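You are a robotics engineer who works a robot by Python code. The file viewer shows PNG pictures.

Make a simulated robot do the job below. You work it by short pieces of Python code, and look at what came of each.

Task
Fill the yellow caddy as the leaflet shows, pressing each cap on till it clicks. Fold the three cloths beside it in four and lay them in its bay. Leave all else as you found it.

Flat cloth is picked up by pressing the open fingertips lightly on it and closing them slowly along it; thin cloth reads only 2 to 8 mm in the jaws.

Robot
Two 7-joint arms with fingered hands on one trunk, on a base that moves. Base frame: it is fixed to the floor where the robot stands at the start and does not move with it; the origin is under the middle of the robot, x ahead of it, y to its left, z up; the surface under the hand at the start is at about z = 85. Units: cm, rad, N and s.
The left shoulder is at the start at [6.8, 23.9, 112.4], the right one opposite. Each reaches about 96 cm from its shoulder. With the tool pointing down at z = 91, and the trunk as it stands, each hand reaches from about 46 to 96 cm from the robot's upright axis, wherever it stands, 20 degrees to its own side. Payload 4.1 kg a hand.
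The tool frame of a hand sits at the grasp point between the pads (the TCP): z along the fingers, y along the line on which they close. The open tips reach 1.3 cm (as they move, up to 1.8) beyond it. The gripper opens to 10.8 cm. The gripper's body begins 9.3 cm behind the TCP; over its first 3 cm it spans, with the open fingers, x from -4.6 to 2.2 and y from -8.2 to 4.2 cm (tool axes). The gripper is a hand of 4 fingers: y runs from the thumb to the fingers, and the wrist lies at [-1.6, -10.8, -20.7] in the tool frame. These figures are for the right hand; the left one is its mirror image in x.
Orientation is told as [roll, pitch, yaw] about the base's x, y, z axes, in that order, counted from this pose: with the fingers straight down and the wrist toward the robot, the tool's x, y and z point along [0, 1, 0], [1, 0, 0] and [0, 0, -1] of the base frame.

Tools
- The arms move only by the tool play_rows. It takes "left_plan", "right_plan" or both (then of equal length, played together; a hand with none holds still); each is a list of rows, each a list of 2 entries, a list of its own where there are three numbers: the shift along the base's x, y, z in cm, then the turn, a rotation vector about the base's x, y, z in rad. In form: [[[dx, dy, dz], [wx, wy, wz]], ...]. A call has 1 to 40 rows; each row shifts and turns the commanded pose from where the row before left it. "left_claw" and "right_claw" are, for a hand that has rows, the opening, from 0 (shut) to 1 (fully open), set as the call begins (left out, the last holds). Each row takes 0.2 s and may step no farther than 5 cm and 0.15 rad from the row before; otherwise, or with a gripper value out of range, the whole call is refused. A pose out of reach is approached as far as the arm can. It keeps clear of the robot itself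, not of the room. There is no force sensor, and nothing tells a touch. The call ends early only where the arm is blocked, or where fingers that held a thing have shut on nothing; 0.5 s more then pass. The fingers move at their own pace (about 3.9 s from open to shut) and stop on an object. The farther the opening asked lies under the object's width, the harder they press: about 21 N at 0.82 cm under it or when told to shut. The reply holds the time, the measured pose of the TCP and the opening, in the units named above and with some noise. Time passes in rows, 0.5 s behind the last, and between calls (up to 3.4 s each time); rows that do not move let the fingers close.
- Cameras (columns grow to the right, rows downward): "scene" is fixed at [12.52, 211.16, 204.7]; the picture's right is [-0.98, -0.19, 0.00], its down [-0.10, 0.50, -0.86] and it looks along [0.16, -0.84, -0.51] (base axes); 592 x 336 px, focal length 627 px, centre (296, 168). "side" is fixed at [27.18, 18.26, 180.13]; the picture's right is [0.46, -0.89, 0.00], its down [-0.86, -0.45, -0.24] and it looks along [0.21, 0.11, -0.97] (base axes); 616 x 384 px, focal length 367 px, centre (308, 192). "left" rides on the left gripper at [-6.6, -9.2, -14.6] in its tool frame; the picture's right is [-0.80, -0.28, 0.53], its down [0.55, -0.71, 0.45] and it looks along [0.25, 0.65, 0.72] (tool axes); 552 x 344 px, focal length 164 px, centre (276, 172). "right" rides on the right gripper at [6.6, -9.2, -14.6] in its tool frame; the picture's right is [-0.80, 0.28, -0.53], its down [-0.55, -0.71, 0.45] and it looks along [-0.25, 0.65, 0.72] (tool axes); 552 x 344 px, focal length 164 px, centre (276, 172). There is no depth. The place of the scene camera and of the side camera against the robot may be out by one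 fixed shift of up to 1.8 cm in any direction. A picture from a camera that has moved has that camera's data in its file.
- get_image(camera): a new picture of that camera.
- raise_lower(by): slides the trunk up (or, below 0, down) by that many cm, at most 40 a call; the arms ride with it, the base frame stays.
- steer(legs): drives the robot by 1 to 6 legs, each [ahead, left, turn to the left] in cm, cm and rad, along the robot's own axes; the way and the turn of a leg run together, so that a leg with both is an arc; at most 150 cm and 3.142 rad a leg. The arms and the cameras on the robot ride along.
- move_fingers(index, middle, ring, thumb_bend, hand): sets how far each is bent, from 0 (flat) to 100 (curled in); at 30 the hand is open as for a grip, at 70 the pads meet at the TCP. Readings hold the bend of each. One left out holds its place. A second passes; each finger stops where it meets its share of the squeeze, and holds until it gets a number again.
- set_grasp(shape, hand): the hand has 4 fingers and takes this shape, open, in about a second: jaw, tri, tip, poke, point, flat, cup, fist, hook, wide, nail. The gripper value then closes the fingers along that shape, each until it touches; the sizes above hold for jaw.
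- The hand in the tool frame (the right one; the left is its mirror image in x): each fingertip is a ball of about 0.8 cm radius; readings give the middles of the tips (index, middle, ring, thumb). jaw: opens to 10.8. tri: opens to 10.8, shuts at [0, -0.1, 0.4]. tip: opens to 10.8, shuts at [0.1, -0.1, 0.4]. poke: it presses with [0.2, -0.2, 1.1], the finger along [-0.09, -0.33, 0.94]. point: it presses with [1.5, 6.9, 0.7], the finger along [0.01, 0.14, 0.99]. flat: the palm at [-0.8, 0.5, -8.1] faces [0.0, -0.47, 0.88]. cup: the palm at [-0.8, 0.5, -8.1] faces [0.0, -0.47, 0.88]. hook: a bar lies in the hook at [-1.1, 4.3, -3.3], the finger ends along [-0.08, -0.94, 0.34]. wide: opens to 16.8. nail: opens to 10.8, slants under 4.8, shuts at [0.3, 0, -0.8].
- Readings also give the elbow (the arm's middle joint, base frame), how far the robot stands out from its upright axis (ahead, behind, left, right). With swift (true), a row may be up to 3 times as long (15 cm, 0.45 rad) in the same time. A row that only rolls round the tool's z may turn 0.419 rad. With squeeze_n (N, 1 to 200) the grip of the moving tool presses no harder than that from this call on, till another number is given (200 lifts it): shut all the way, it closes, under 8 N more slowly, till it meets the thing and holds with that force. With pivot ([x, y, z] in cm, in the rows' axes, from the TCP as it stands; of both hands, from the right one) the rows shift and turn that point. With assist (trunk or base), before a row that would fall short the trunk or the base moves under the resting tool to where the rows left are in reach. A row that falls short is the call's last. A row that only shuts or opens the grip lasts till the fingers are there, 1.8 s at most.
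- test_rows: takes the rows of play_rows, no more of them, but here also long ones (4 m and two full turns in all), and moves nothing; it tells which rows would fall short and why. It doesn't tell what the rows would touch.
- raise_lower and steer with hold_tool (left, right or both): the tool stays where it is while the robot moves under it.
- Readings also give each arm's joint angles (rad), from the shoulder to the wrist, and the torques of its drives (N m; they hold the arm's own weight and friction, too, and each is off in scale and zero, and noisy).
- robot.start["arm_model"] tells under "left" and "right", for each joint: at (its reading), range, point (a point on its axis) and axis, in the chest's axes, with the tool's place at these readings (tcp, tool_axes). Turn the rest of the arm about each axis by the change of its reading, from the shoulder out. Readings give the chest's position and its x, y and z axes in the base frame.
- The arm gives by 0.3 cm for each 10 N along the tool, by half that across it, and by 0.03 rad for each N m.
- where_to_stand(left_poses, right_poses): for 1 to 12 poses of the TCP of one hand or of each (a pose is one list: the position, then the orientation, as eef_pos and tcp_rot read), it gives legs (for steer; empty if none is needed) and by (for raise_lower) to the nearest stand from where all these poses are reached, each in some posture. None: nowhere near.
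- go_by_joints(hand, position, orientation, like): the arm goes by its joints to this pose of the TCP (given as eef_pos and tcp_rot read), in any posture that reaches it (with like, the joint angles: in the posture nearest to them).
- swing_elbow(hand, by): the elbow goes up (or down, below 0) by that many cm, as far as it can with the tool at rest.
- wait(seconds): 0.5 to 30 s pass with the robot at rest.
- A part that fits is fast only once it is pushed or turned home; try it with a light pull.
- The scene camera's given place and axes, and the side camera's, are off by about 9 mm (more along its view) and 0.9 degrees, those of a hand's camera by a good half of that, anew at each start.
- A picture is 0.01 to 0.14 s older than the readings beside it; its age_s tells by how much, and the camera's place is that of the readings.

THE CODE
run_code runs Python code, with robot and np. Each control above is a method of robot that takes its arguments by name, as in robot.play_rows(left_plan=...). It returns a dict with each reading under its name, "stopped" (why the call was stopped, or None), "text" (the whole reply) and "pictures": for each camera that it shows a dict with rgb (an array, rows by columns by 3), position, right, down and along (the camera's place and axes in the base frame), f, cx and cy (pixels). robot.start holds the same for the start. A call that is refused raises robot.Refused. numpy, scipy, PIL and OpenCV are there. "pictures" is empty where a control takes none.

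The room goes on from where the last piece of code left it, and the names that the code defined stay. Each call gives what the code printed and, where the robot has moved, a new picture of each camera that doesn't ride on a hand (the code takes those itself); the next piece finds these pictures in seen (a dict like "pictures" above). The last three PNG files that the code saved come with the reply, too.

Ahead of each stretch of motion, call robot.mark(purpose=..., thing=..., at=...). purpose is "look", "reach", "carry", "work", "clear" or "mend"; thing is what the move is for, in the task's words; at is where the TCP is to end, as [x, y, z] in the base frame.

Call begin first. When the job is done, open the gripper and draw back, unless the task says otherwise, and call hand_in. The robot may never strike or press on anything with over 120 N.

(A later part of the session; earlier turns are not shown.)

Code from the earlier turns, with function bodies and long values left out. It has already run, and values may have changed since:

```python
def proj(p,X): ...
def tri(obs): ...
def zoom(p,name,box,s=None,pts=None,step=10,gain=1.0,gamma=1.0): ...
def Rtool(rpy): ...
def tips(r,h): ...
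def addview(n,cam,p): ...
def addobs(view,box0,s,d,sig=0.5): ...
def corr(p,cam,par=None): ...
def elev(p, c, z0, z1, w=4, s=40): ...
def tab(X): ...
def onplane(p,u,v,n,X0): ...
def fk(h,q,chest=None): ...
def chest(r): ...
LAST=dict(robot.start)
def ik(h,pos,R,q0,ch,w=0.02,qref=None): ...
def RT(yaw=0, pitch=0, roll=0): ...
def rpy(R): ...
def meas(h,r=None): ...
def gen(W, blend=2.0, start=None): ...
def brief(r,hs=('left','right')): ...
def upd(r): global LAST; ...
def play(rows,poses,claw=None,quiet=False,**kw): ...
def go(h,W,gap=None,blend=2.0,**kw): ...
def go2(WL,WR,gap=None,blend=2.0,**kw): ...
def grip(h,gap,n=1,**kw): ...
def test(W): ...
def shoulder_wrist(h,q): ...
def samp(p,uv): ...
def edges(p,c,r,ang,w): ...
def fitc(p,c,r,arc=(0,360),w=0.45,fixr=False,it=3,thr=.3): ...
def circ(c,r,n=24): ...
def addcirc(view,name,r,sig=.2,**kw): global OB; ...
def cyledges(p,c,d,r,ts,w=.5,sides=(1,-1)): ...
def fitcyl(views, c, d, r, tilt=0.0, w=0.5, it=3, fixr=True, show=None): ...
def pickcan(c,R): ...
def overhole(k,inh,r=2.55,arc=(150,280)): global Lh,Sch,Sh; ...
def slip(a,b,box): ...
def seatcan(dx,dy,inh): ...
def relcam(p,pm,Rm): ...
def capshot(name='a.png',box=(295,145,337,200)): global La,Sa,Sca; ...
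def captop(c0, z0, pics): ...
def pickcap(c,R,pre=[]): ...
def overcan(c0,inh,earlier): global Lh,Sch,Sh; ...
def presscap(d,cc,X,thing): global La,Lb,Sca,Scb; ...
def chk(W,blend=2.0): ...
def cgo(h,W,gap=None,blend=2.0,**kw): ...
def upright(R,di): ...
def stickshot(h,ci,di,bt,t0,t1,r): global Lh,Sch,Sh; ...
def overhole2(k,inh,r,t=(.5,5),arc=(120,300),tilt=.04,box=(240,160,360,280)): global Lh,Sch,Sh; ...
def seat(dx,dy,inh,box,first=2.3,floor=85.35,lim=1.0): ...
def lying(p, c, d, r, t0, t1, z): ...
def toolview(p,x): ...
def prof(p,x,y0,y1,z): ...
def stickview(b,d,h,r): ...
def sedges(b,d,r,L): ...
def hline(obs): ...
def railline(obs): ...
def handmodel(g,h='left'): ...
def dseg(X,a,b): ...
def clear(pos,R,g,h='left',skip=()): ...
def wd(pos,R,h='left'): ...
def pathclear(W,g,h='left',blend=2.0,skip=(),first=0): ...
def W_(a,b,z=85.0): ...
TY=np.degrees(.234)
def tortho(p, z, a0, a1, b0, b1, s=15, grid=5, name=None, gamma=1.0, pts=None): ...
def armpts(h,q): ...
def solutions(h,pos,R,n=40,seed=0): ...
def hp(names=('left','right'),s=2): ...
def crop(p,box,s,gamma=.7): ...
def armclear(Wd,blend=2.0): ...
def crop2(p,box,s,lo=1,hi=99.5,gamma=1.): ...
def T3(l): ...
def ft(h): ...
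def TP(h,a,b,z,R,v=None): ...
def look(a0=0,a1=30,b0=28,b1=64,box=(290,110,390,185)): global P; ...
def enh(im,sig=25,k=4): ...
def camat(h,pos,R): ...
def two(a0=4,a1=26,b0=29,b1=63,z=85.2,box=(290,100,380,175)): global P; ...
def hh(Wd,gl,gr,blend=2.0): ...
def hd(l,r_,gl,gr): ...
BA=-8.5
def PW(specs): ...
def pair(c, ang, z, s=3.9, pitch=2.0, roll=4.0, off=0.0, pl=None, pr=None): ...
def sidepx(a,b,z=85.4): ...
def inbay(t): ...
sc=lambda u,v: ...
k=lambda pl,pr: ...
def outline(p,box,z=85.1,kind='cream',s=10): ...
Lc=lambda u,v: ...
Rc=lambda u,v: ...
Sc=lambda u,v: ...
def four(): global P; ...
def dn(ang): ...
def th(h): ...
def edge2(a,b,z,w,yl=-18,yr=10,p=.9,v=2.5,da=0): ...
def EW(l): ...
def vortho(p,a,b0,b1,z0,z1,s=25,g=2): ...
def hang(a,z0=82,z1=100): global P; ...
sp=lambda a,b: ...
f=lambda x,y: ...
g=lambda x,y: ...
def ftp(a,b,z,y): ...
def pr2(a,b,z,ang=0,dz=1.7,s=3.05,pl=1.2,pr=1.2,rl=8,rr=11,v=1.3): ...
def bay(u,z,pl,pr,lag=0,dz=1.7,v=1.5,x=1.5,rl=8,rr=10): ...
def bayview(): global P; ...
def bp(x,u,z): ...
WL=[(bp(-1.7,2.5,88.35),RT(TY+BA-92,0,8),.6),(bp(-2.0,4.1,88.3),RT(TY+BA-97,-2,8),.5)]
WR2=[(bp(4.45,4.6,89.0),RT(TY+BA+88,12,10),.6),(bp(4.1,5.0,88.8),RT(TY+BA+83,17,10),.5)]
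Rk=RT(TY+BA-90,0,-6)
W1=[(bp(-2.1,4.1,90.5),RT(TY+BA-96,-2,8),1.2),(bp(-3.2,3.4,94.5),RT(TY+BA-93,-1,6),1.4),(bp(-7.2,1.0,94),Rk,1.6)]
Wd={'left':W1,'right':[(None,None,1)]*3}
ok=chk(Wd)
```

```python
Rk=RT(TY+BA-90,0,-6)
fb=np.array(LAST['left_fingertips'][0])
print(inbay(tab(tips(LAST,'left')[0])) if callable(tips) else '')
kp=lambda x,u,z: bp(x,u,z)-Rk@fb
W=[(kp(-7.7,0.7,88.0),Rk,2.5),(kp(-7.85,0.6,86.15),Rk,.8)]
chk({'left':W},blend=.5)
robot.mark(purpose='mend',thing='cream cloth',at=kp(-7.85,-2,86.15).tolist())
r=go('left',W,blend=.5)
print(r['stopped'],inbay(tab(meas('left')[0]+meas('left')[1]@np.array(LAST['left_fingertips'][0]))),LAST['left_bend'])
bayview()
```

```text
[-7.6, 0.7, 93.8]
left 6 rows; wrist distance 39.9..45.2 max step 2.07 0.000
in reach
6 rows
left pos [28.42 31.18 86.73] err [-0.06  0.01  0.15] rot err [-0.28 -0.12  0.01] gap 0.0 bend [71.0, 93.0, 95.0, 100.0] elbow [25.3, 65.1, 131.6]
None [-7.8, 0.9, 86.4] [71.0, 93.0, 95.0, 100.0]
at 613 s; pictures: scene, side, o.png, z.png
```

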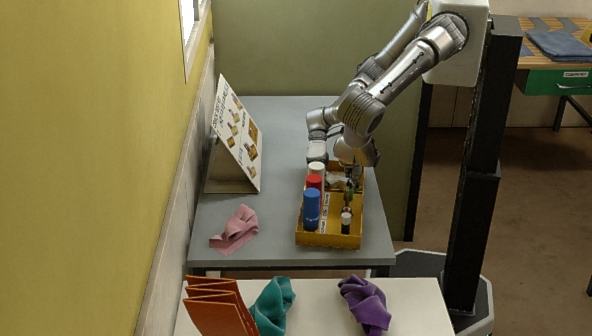

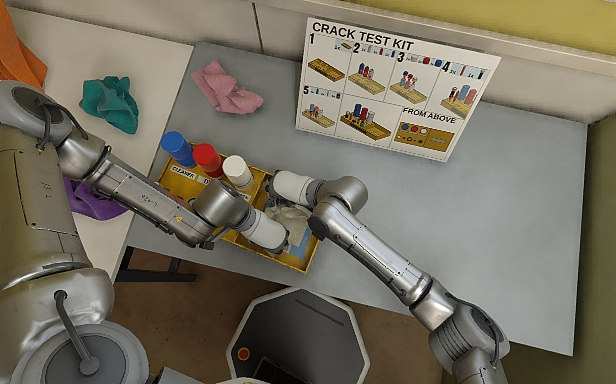

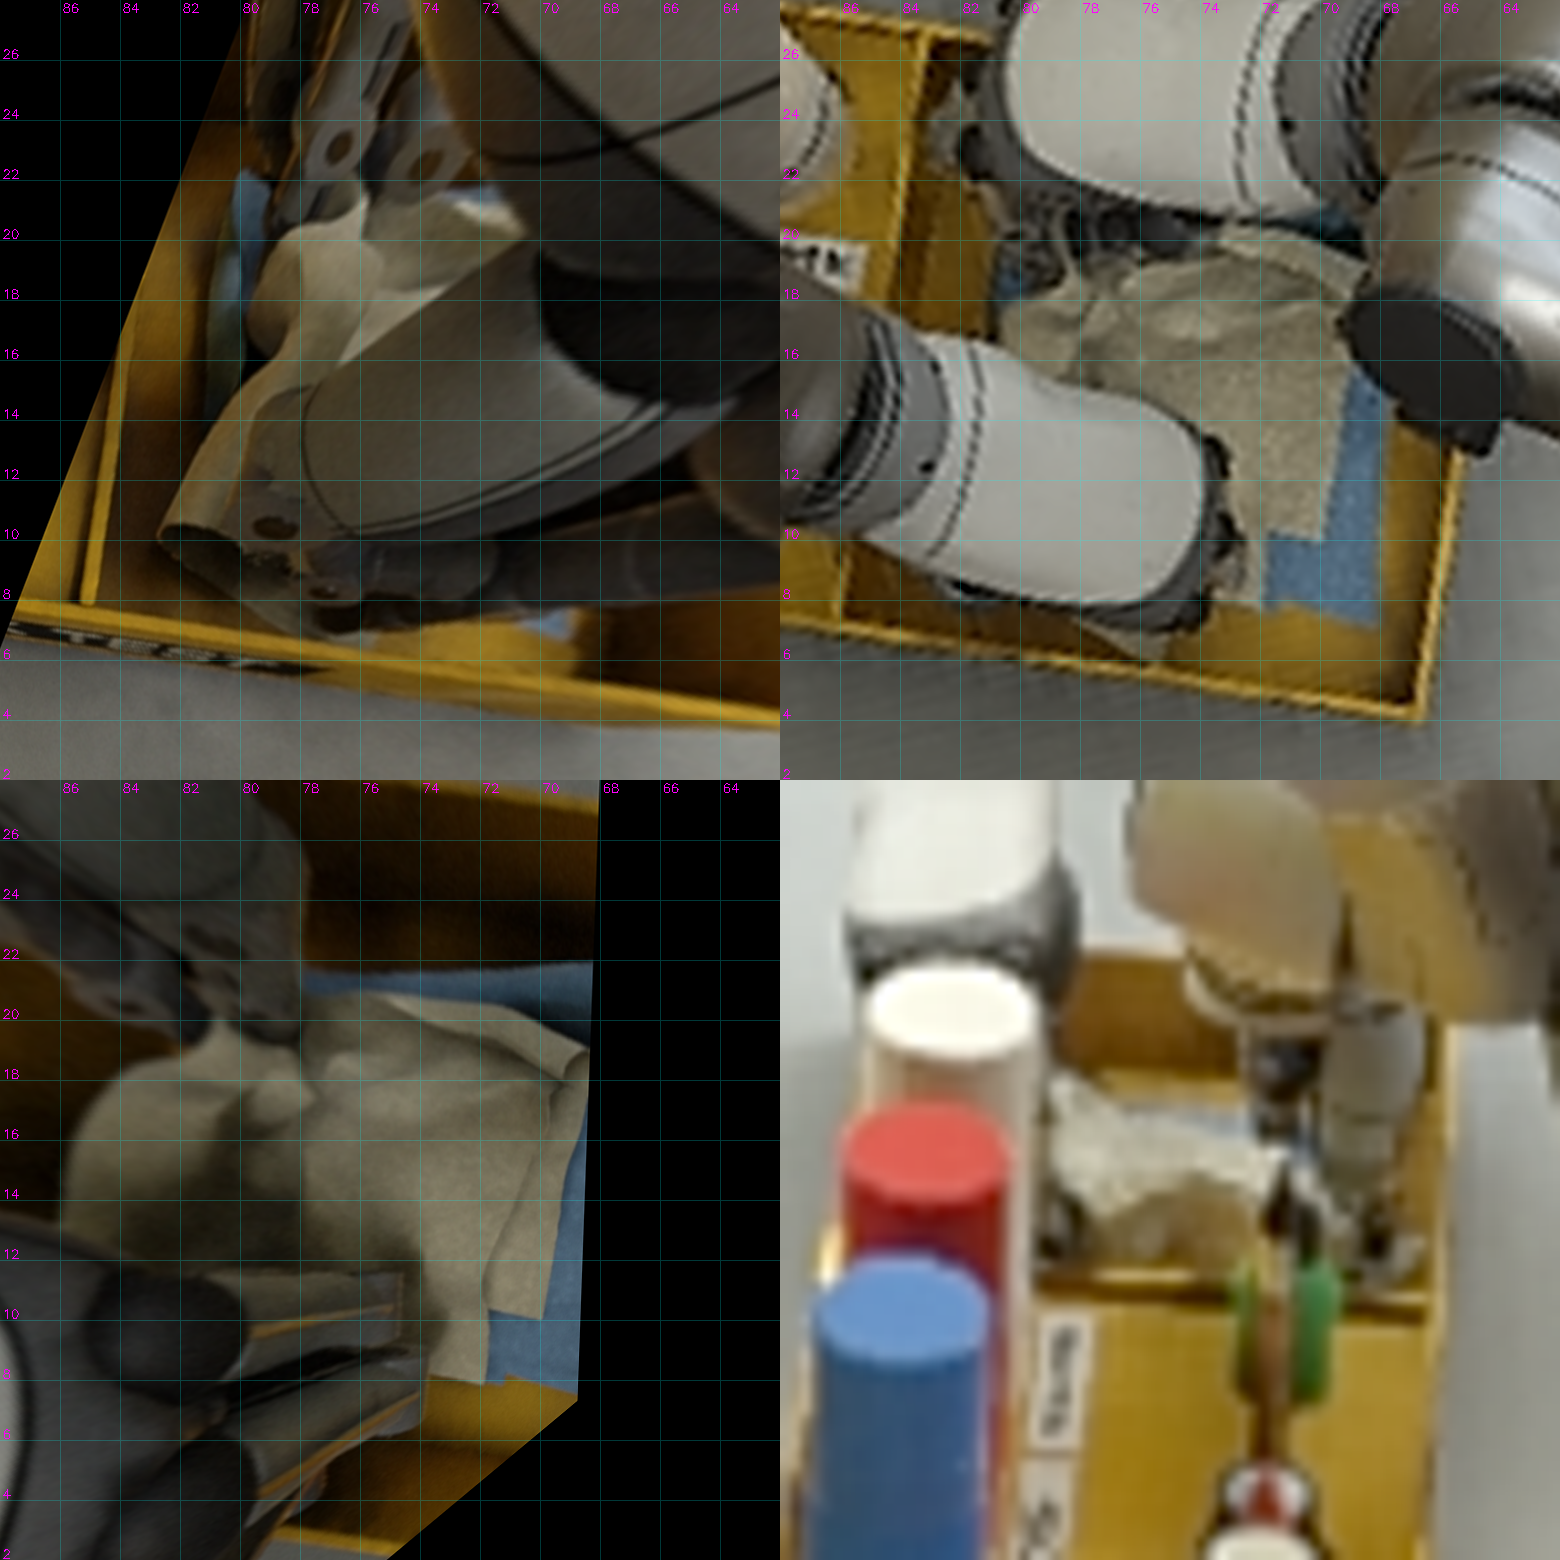

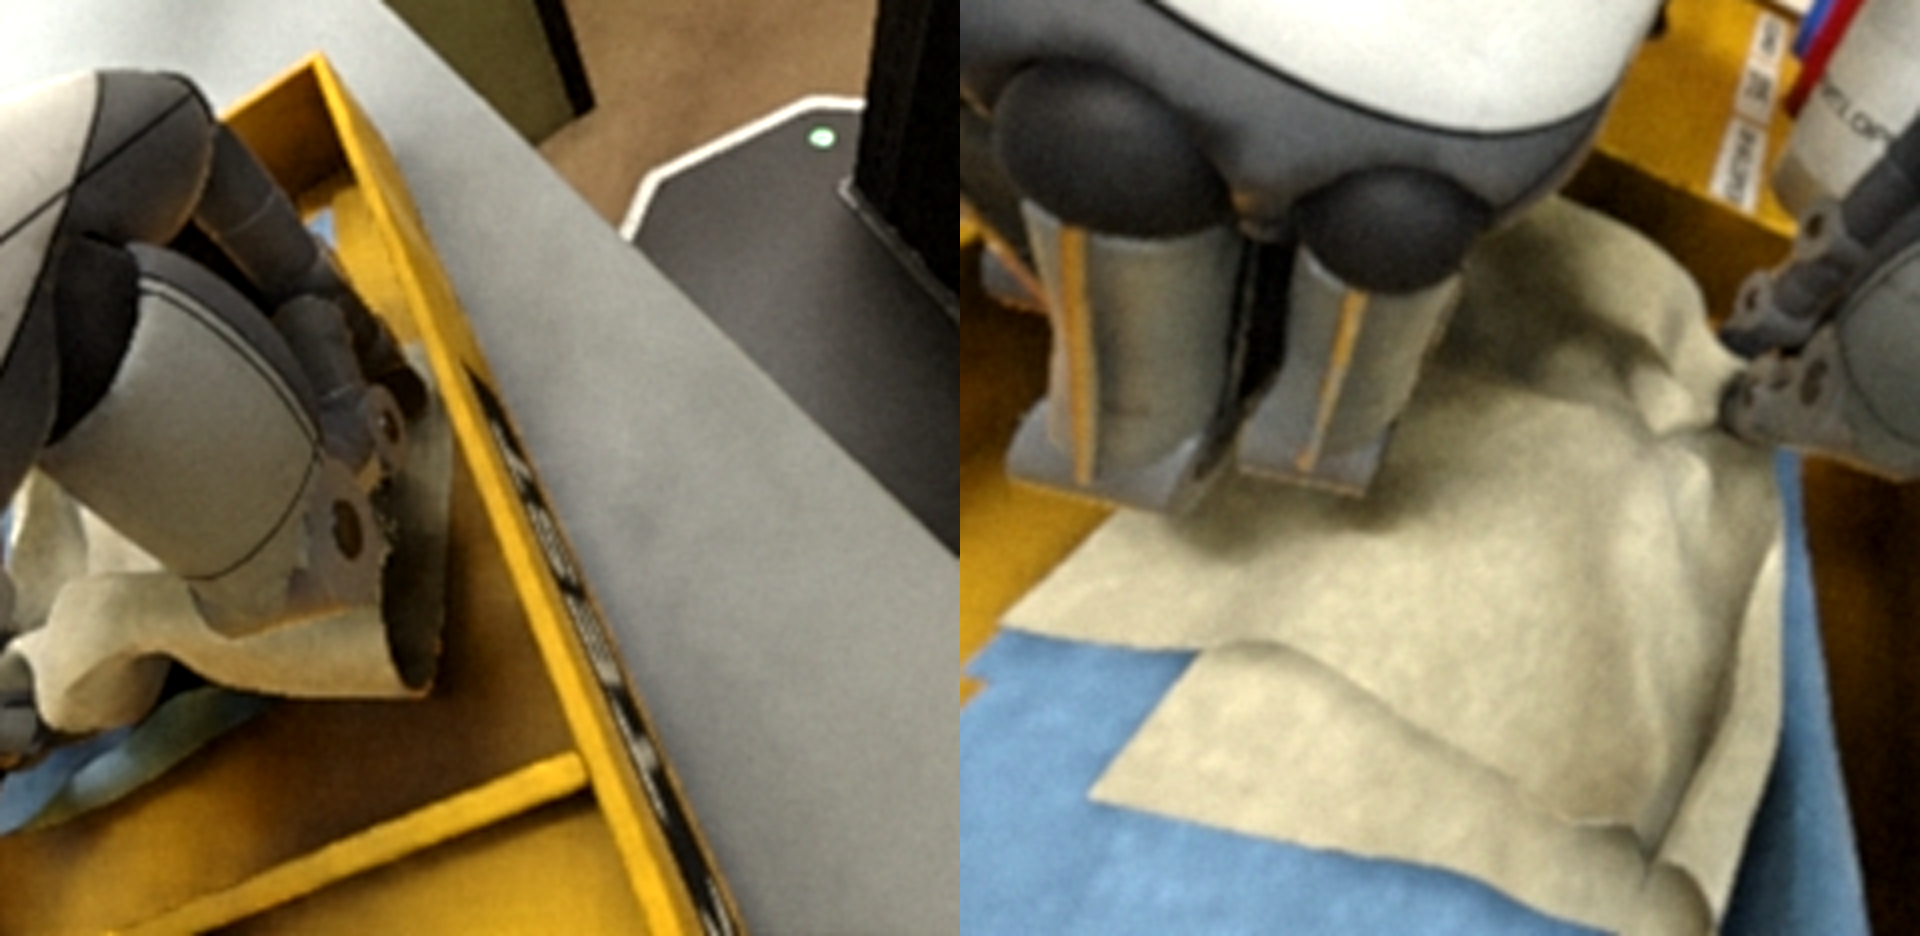

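```python
W=[(kp(-7.8,-3.0,86.1),Rk,.6)]
robot.mark(purpose='mend',thing='cream cloth',at=W[-1][0].tolist())
r=go('left',W,blend=.5)
print(r['stopped'],inbay(tab(tips(LAST,'left')[0])),LAST['left_bend'])
bayview()
```

```text
7 rows
left pos [28.79 27.62 86.68] err [-0.05  0.03  0.15] rot err [-0.23 -0.    0.01] gap 0.0 bend [71.0, 93.0, 95.0, 100.0] elbow [26.6, 63.6, 129.7]
None [-7.9, -2.5, 86.4] [71.0, 93.0, 95.0, 100.0]
at 615 s; pictures: scene, side, o.png, z.png
```

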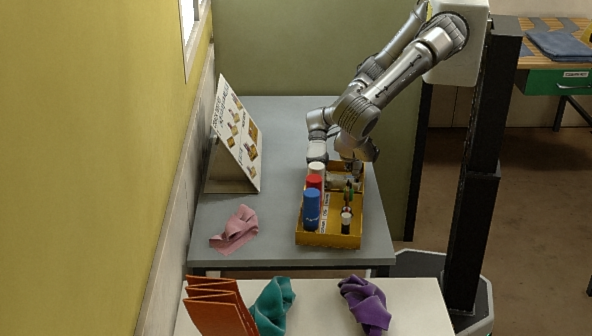

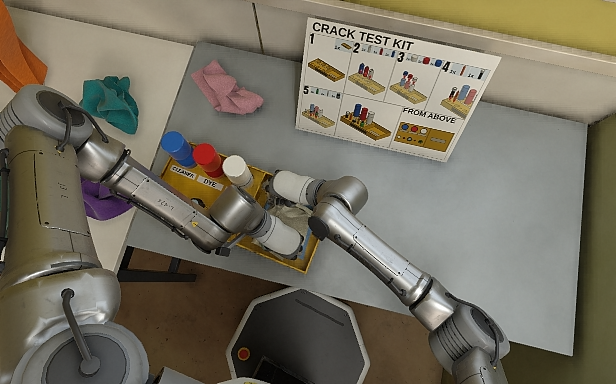

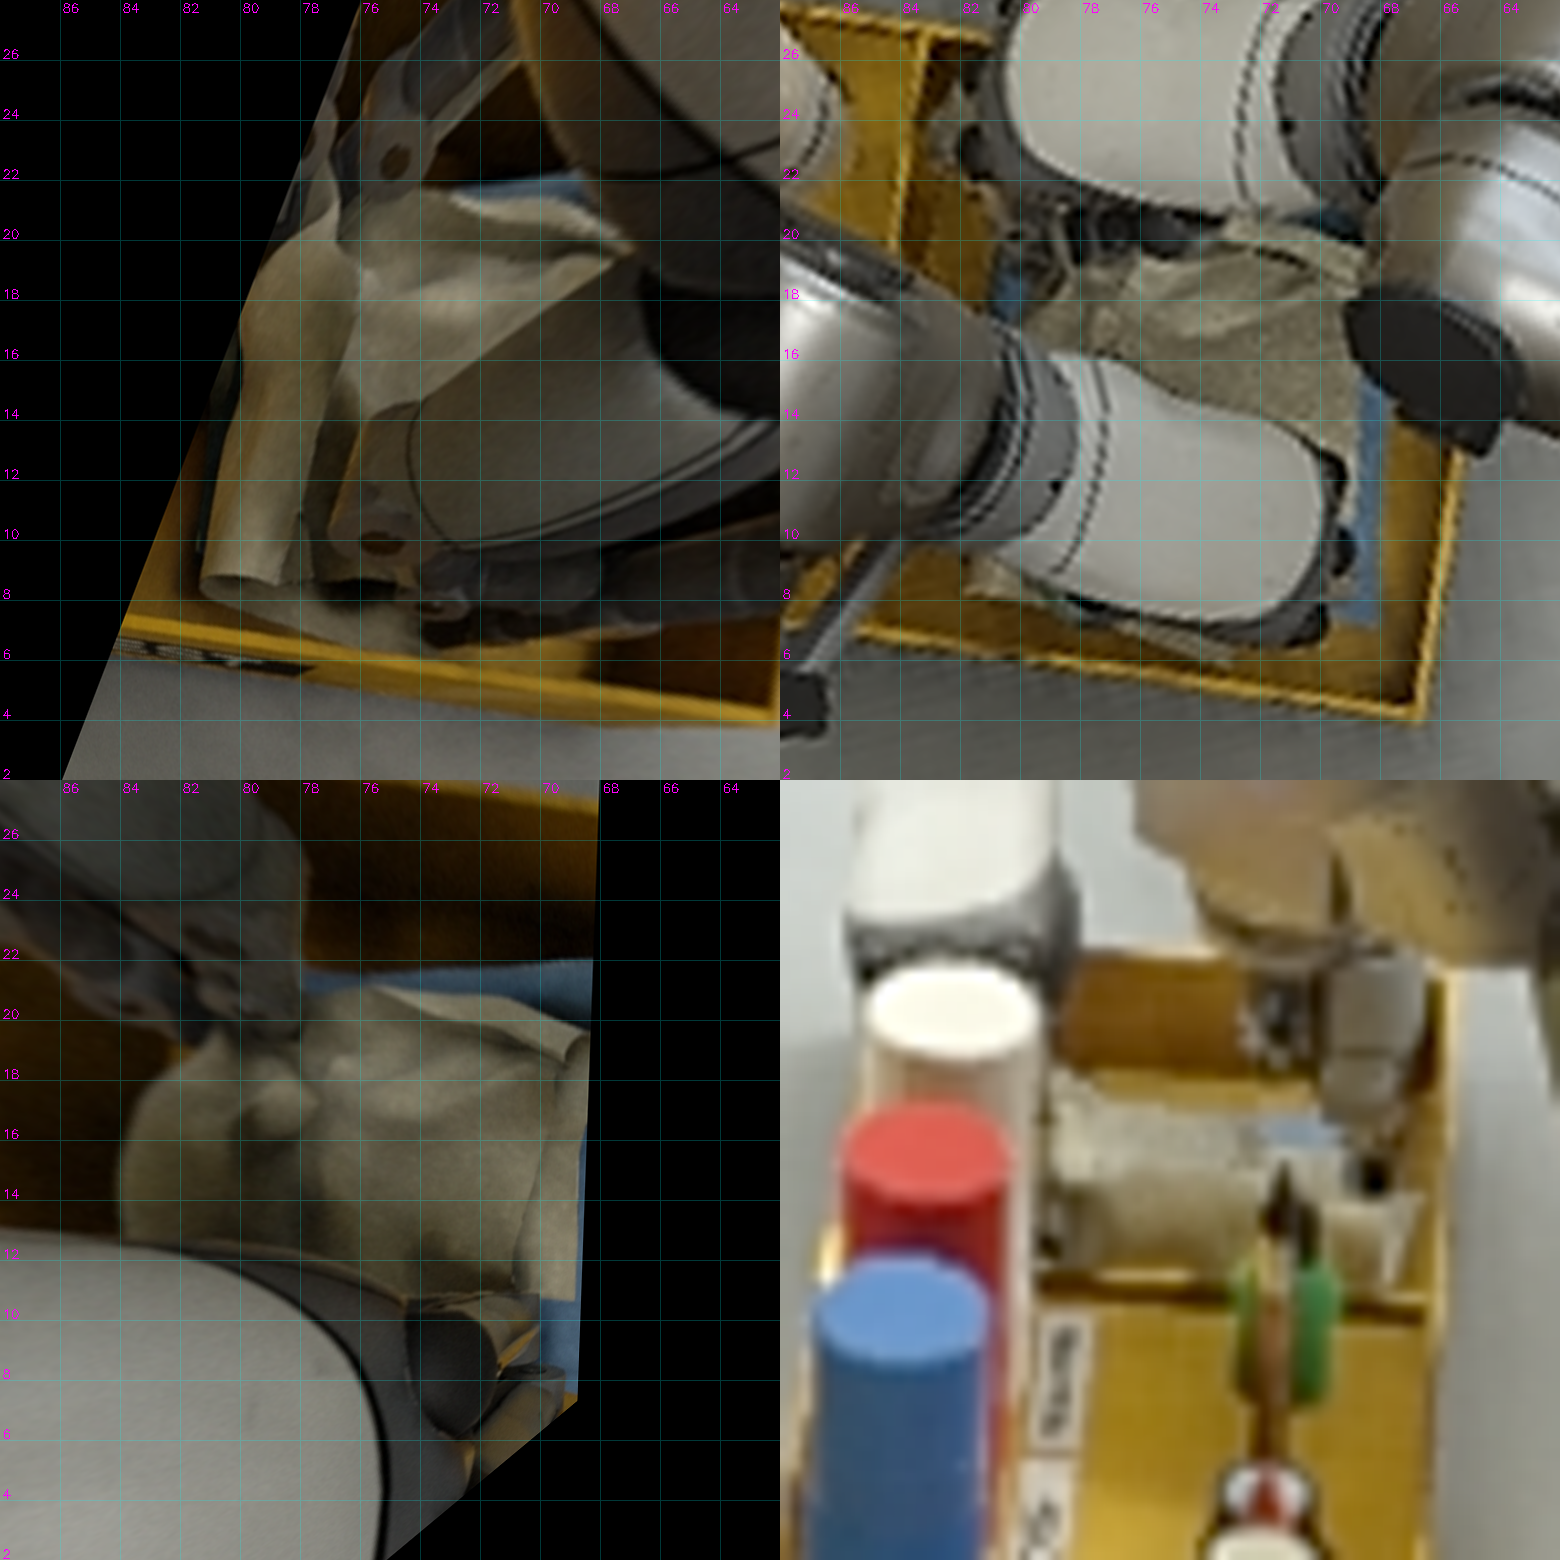

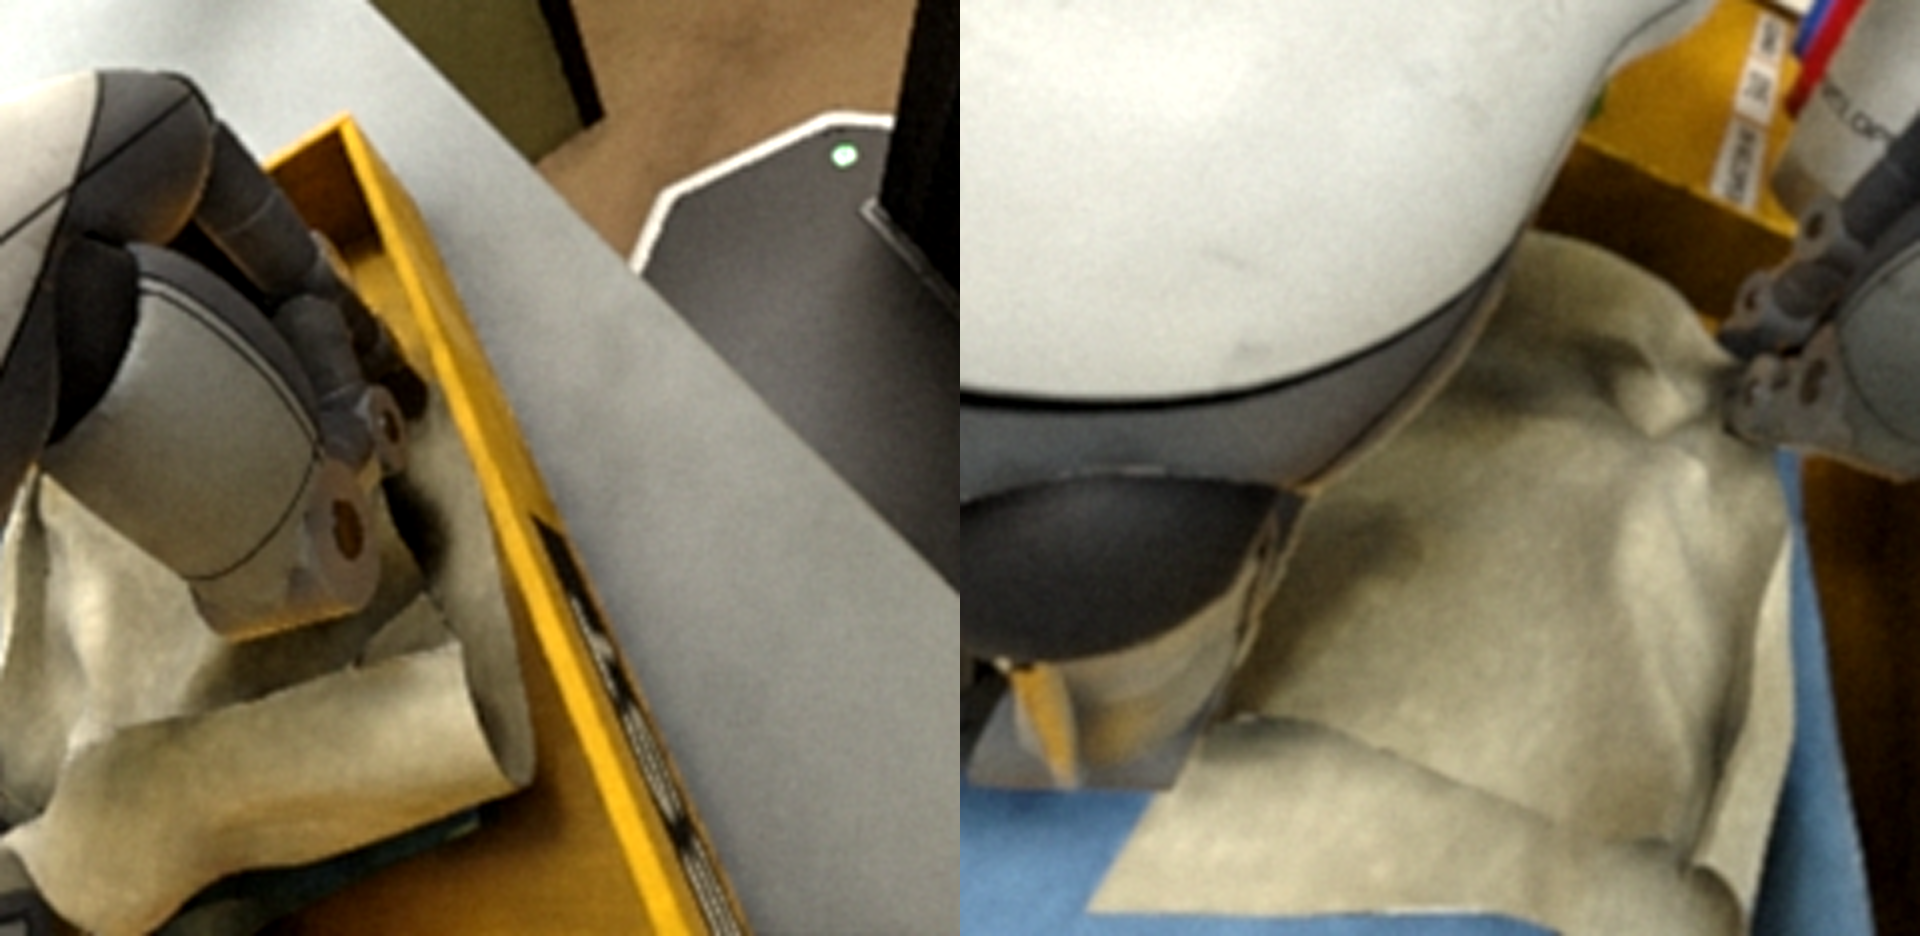

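```python
Rr=RT(TY+BA+83,17,10)
robot.mark(purpose='clear',thing='cream cloth',at=bp(4.6,3.5,94).tolist())
grip('right',2.0,1)
W=[(bp(4.3,5.0,90.5),Rr,.8),(bp(4.6,3.5,94),RT(TY+BA+83,10,10),1.8)]
pathclear(W,2.0,'right',blend=1)
r=go('right',W,blend=1)
bayview()
```

```text
1 rows
right pos [39.68 36.13 88.74] err [-0.05 -0.02 -0.06] rot err [ 0.01 -0.19  0.15] gap 1.96 bend [63.0, 63.0, 95.0, 63.0] elbow [28.7, -10.6, 111.1]
least clearance ((np.float64(1.17), 'rim'), 0)
6 rows
right pos [40.37 34.61 93.93] err [ 0.01 -0.09 -0.07] rot err [ 0.08 -0.09 -0.03] gap 2.0 bend [63.0, 63.0, 95.0, 63.0] elbow [31.1, -11.4, 112.8]
at 619 s; pictures: scene, side, o.png, z.png
```

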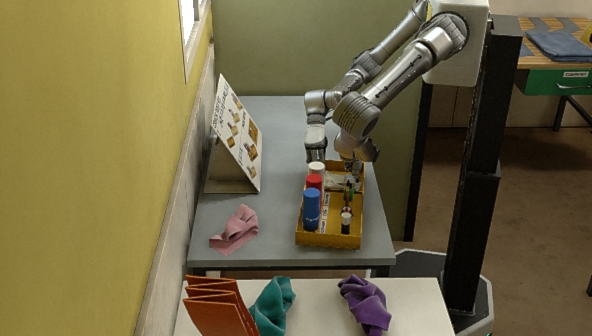

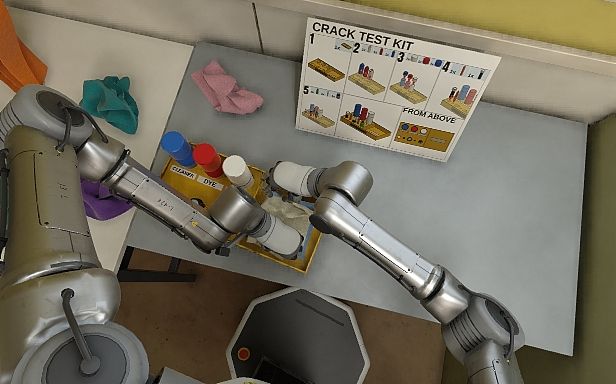

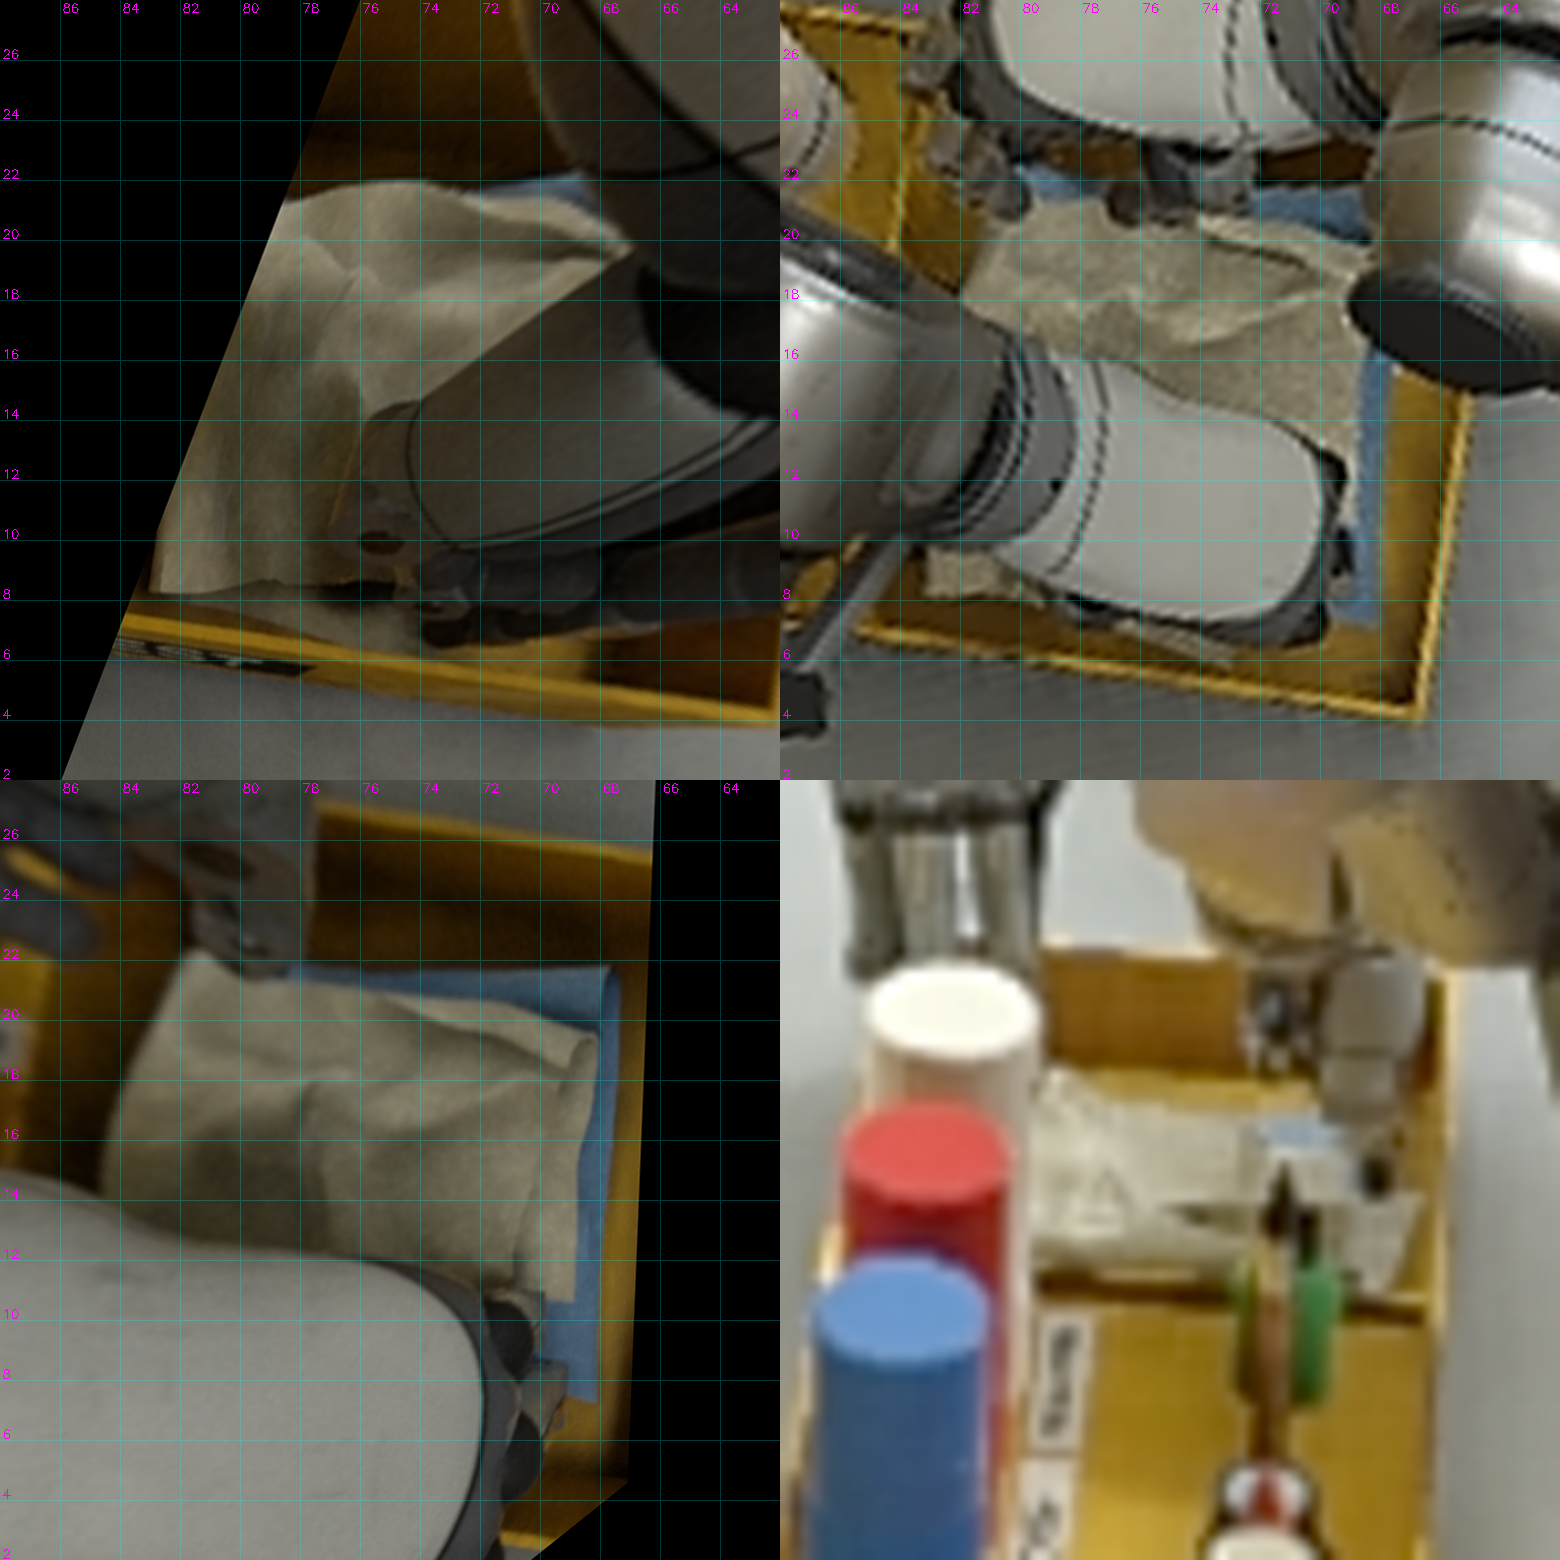

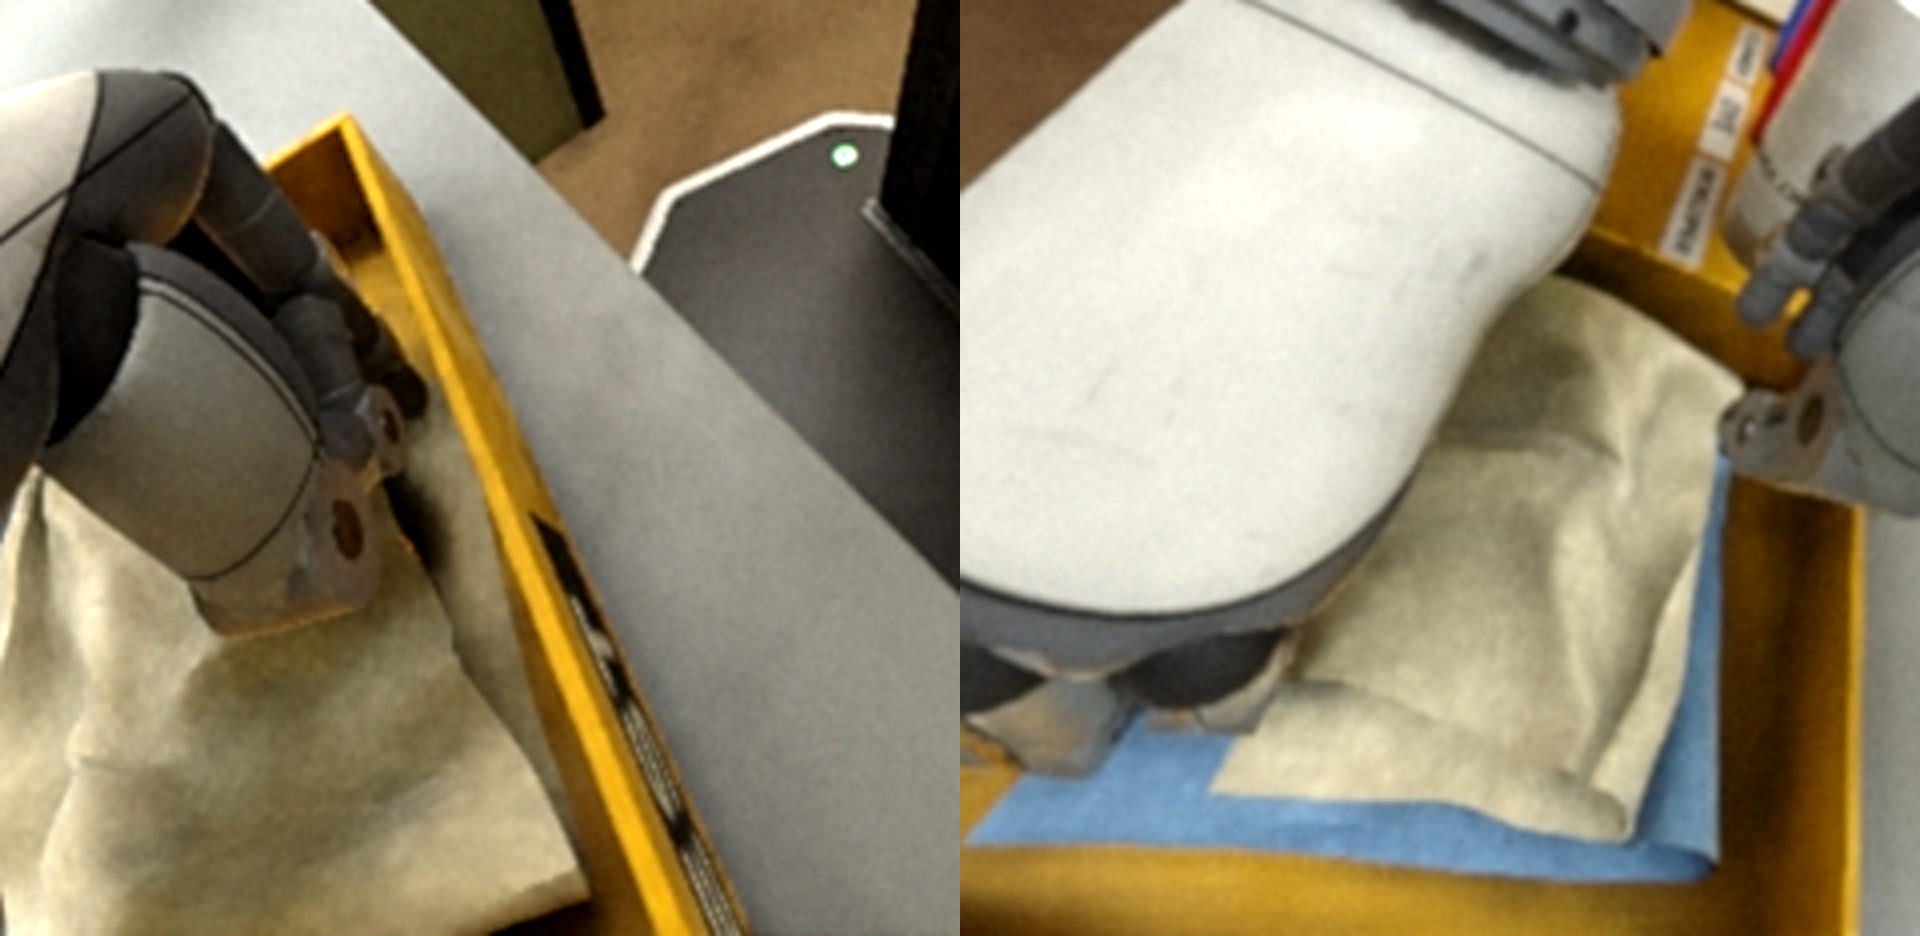

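```python
W=[(kp(-7.8,-4.7,86.1),Rk,.6)]
robot.mark(purpose='mend',thing='cream cloth',at=W[-1][0].tolist())
r=go('left',W,blend=.5)
W=[(kp(-7.8,-4.7,88.0),Rk,1.0),(kp(-7.5,-3,95),Rk,2.5),(kp(-7.5,2,101),Rk,3)]
chk({'left':W},blend=1);armclear({'left':W},blend=1)
robot.mark(purpose='clear',thing='cream cloth',at=W[-1][0].tolist())
r=go('left',W,blend=1)
bayview()
```

```text
4 rows
left pos [28.92 25.97 86.66] err [-0.07  0.07  0.13] rot err [-0.23 -0.    0.01] gap 0.0 bend [71.0, 93.0, 95.0, 100.0] elbow [27.2, 62.8, 128.8]
left 9 rows; wrist distance 35.4..44.9 max step 2.77 0.000
in reach
left arm clearance (np.float64(5.1), 'hDev', 0) ik err 0.00 end q [ 1.33  1.39 -2.37  2.44  0.43 -0.14  0.37] elbow [ 13. 112. 146.]
9 rows
left pos [ 28.63  32.72 101.61] err [-0.08  0.12  0.18] rot err [-0.02  0.19  0.01] gap 0.0 bend [71.0, 93.0, 95.0, 100.0] elbow [25.2, 66.7, 146.5]
at 622 s; pictures: scene, side, o.png, z.png
```

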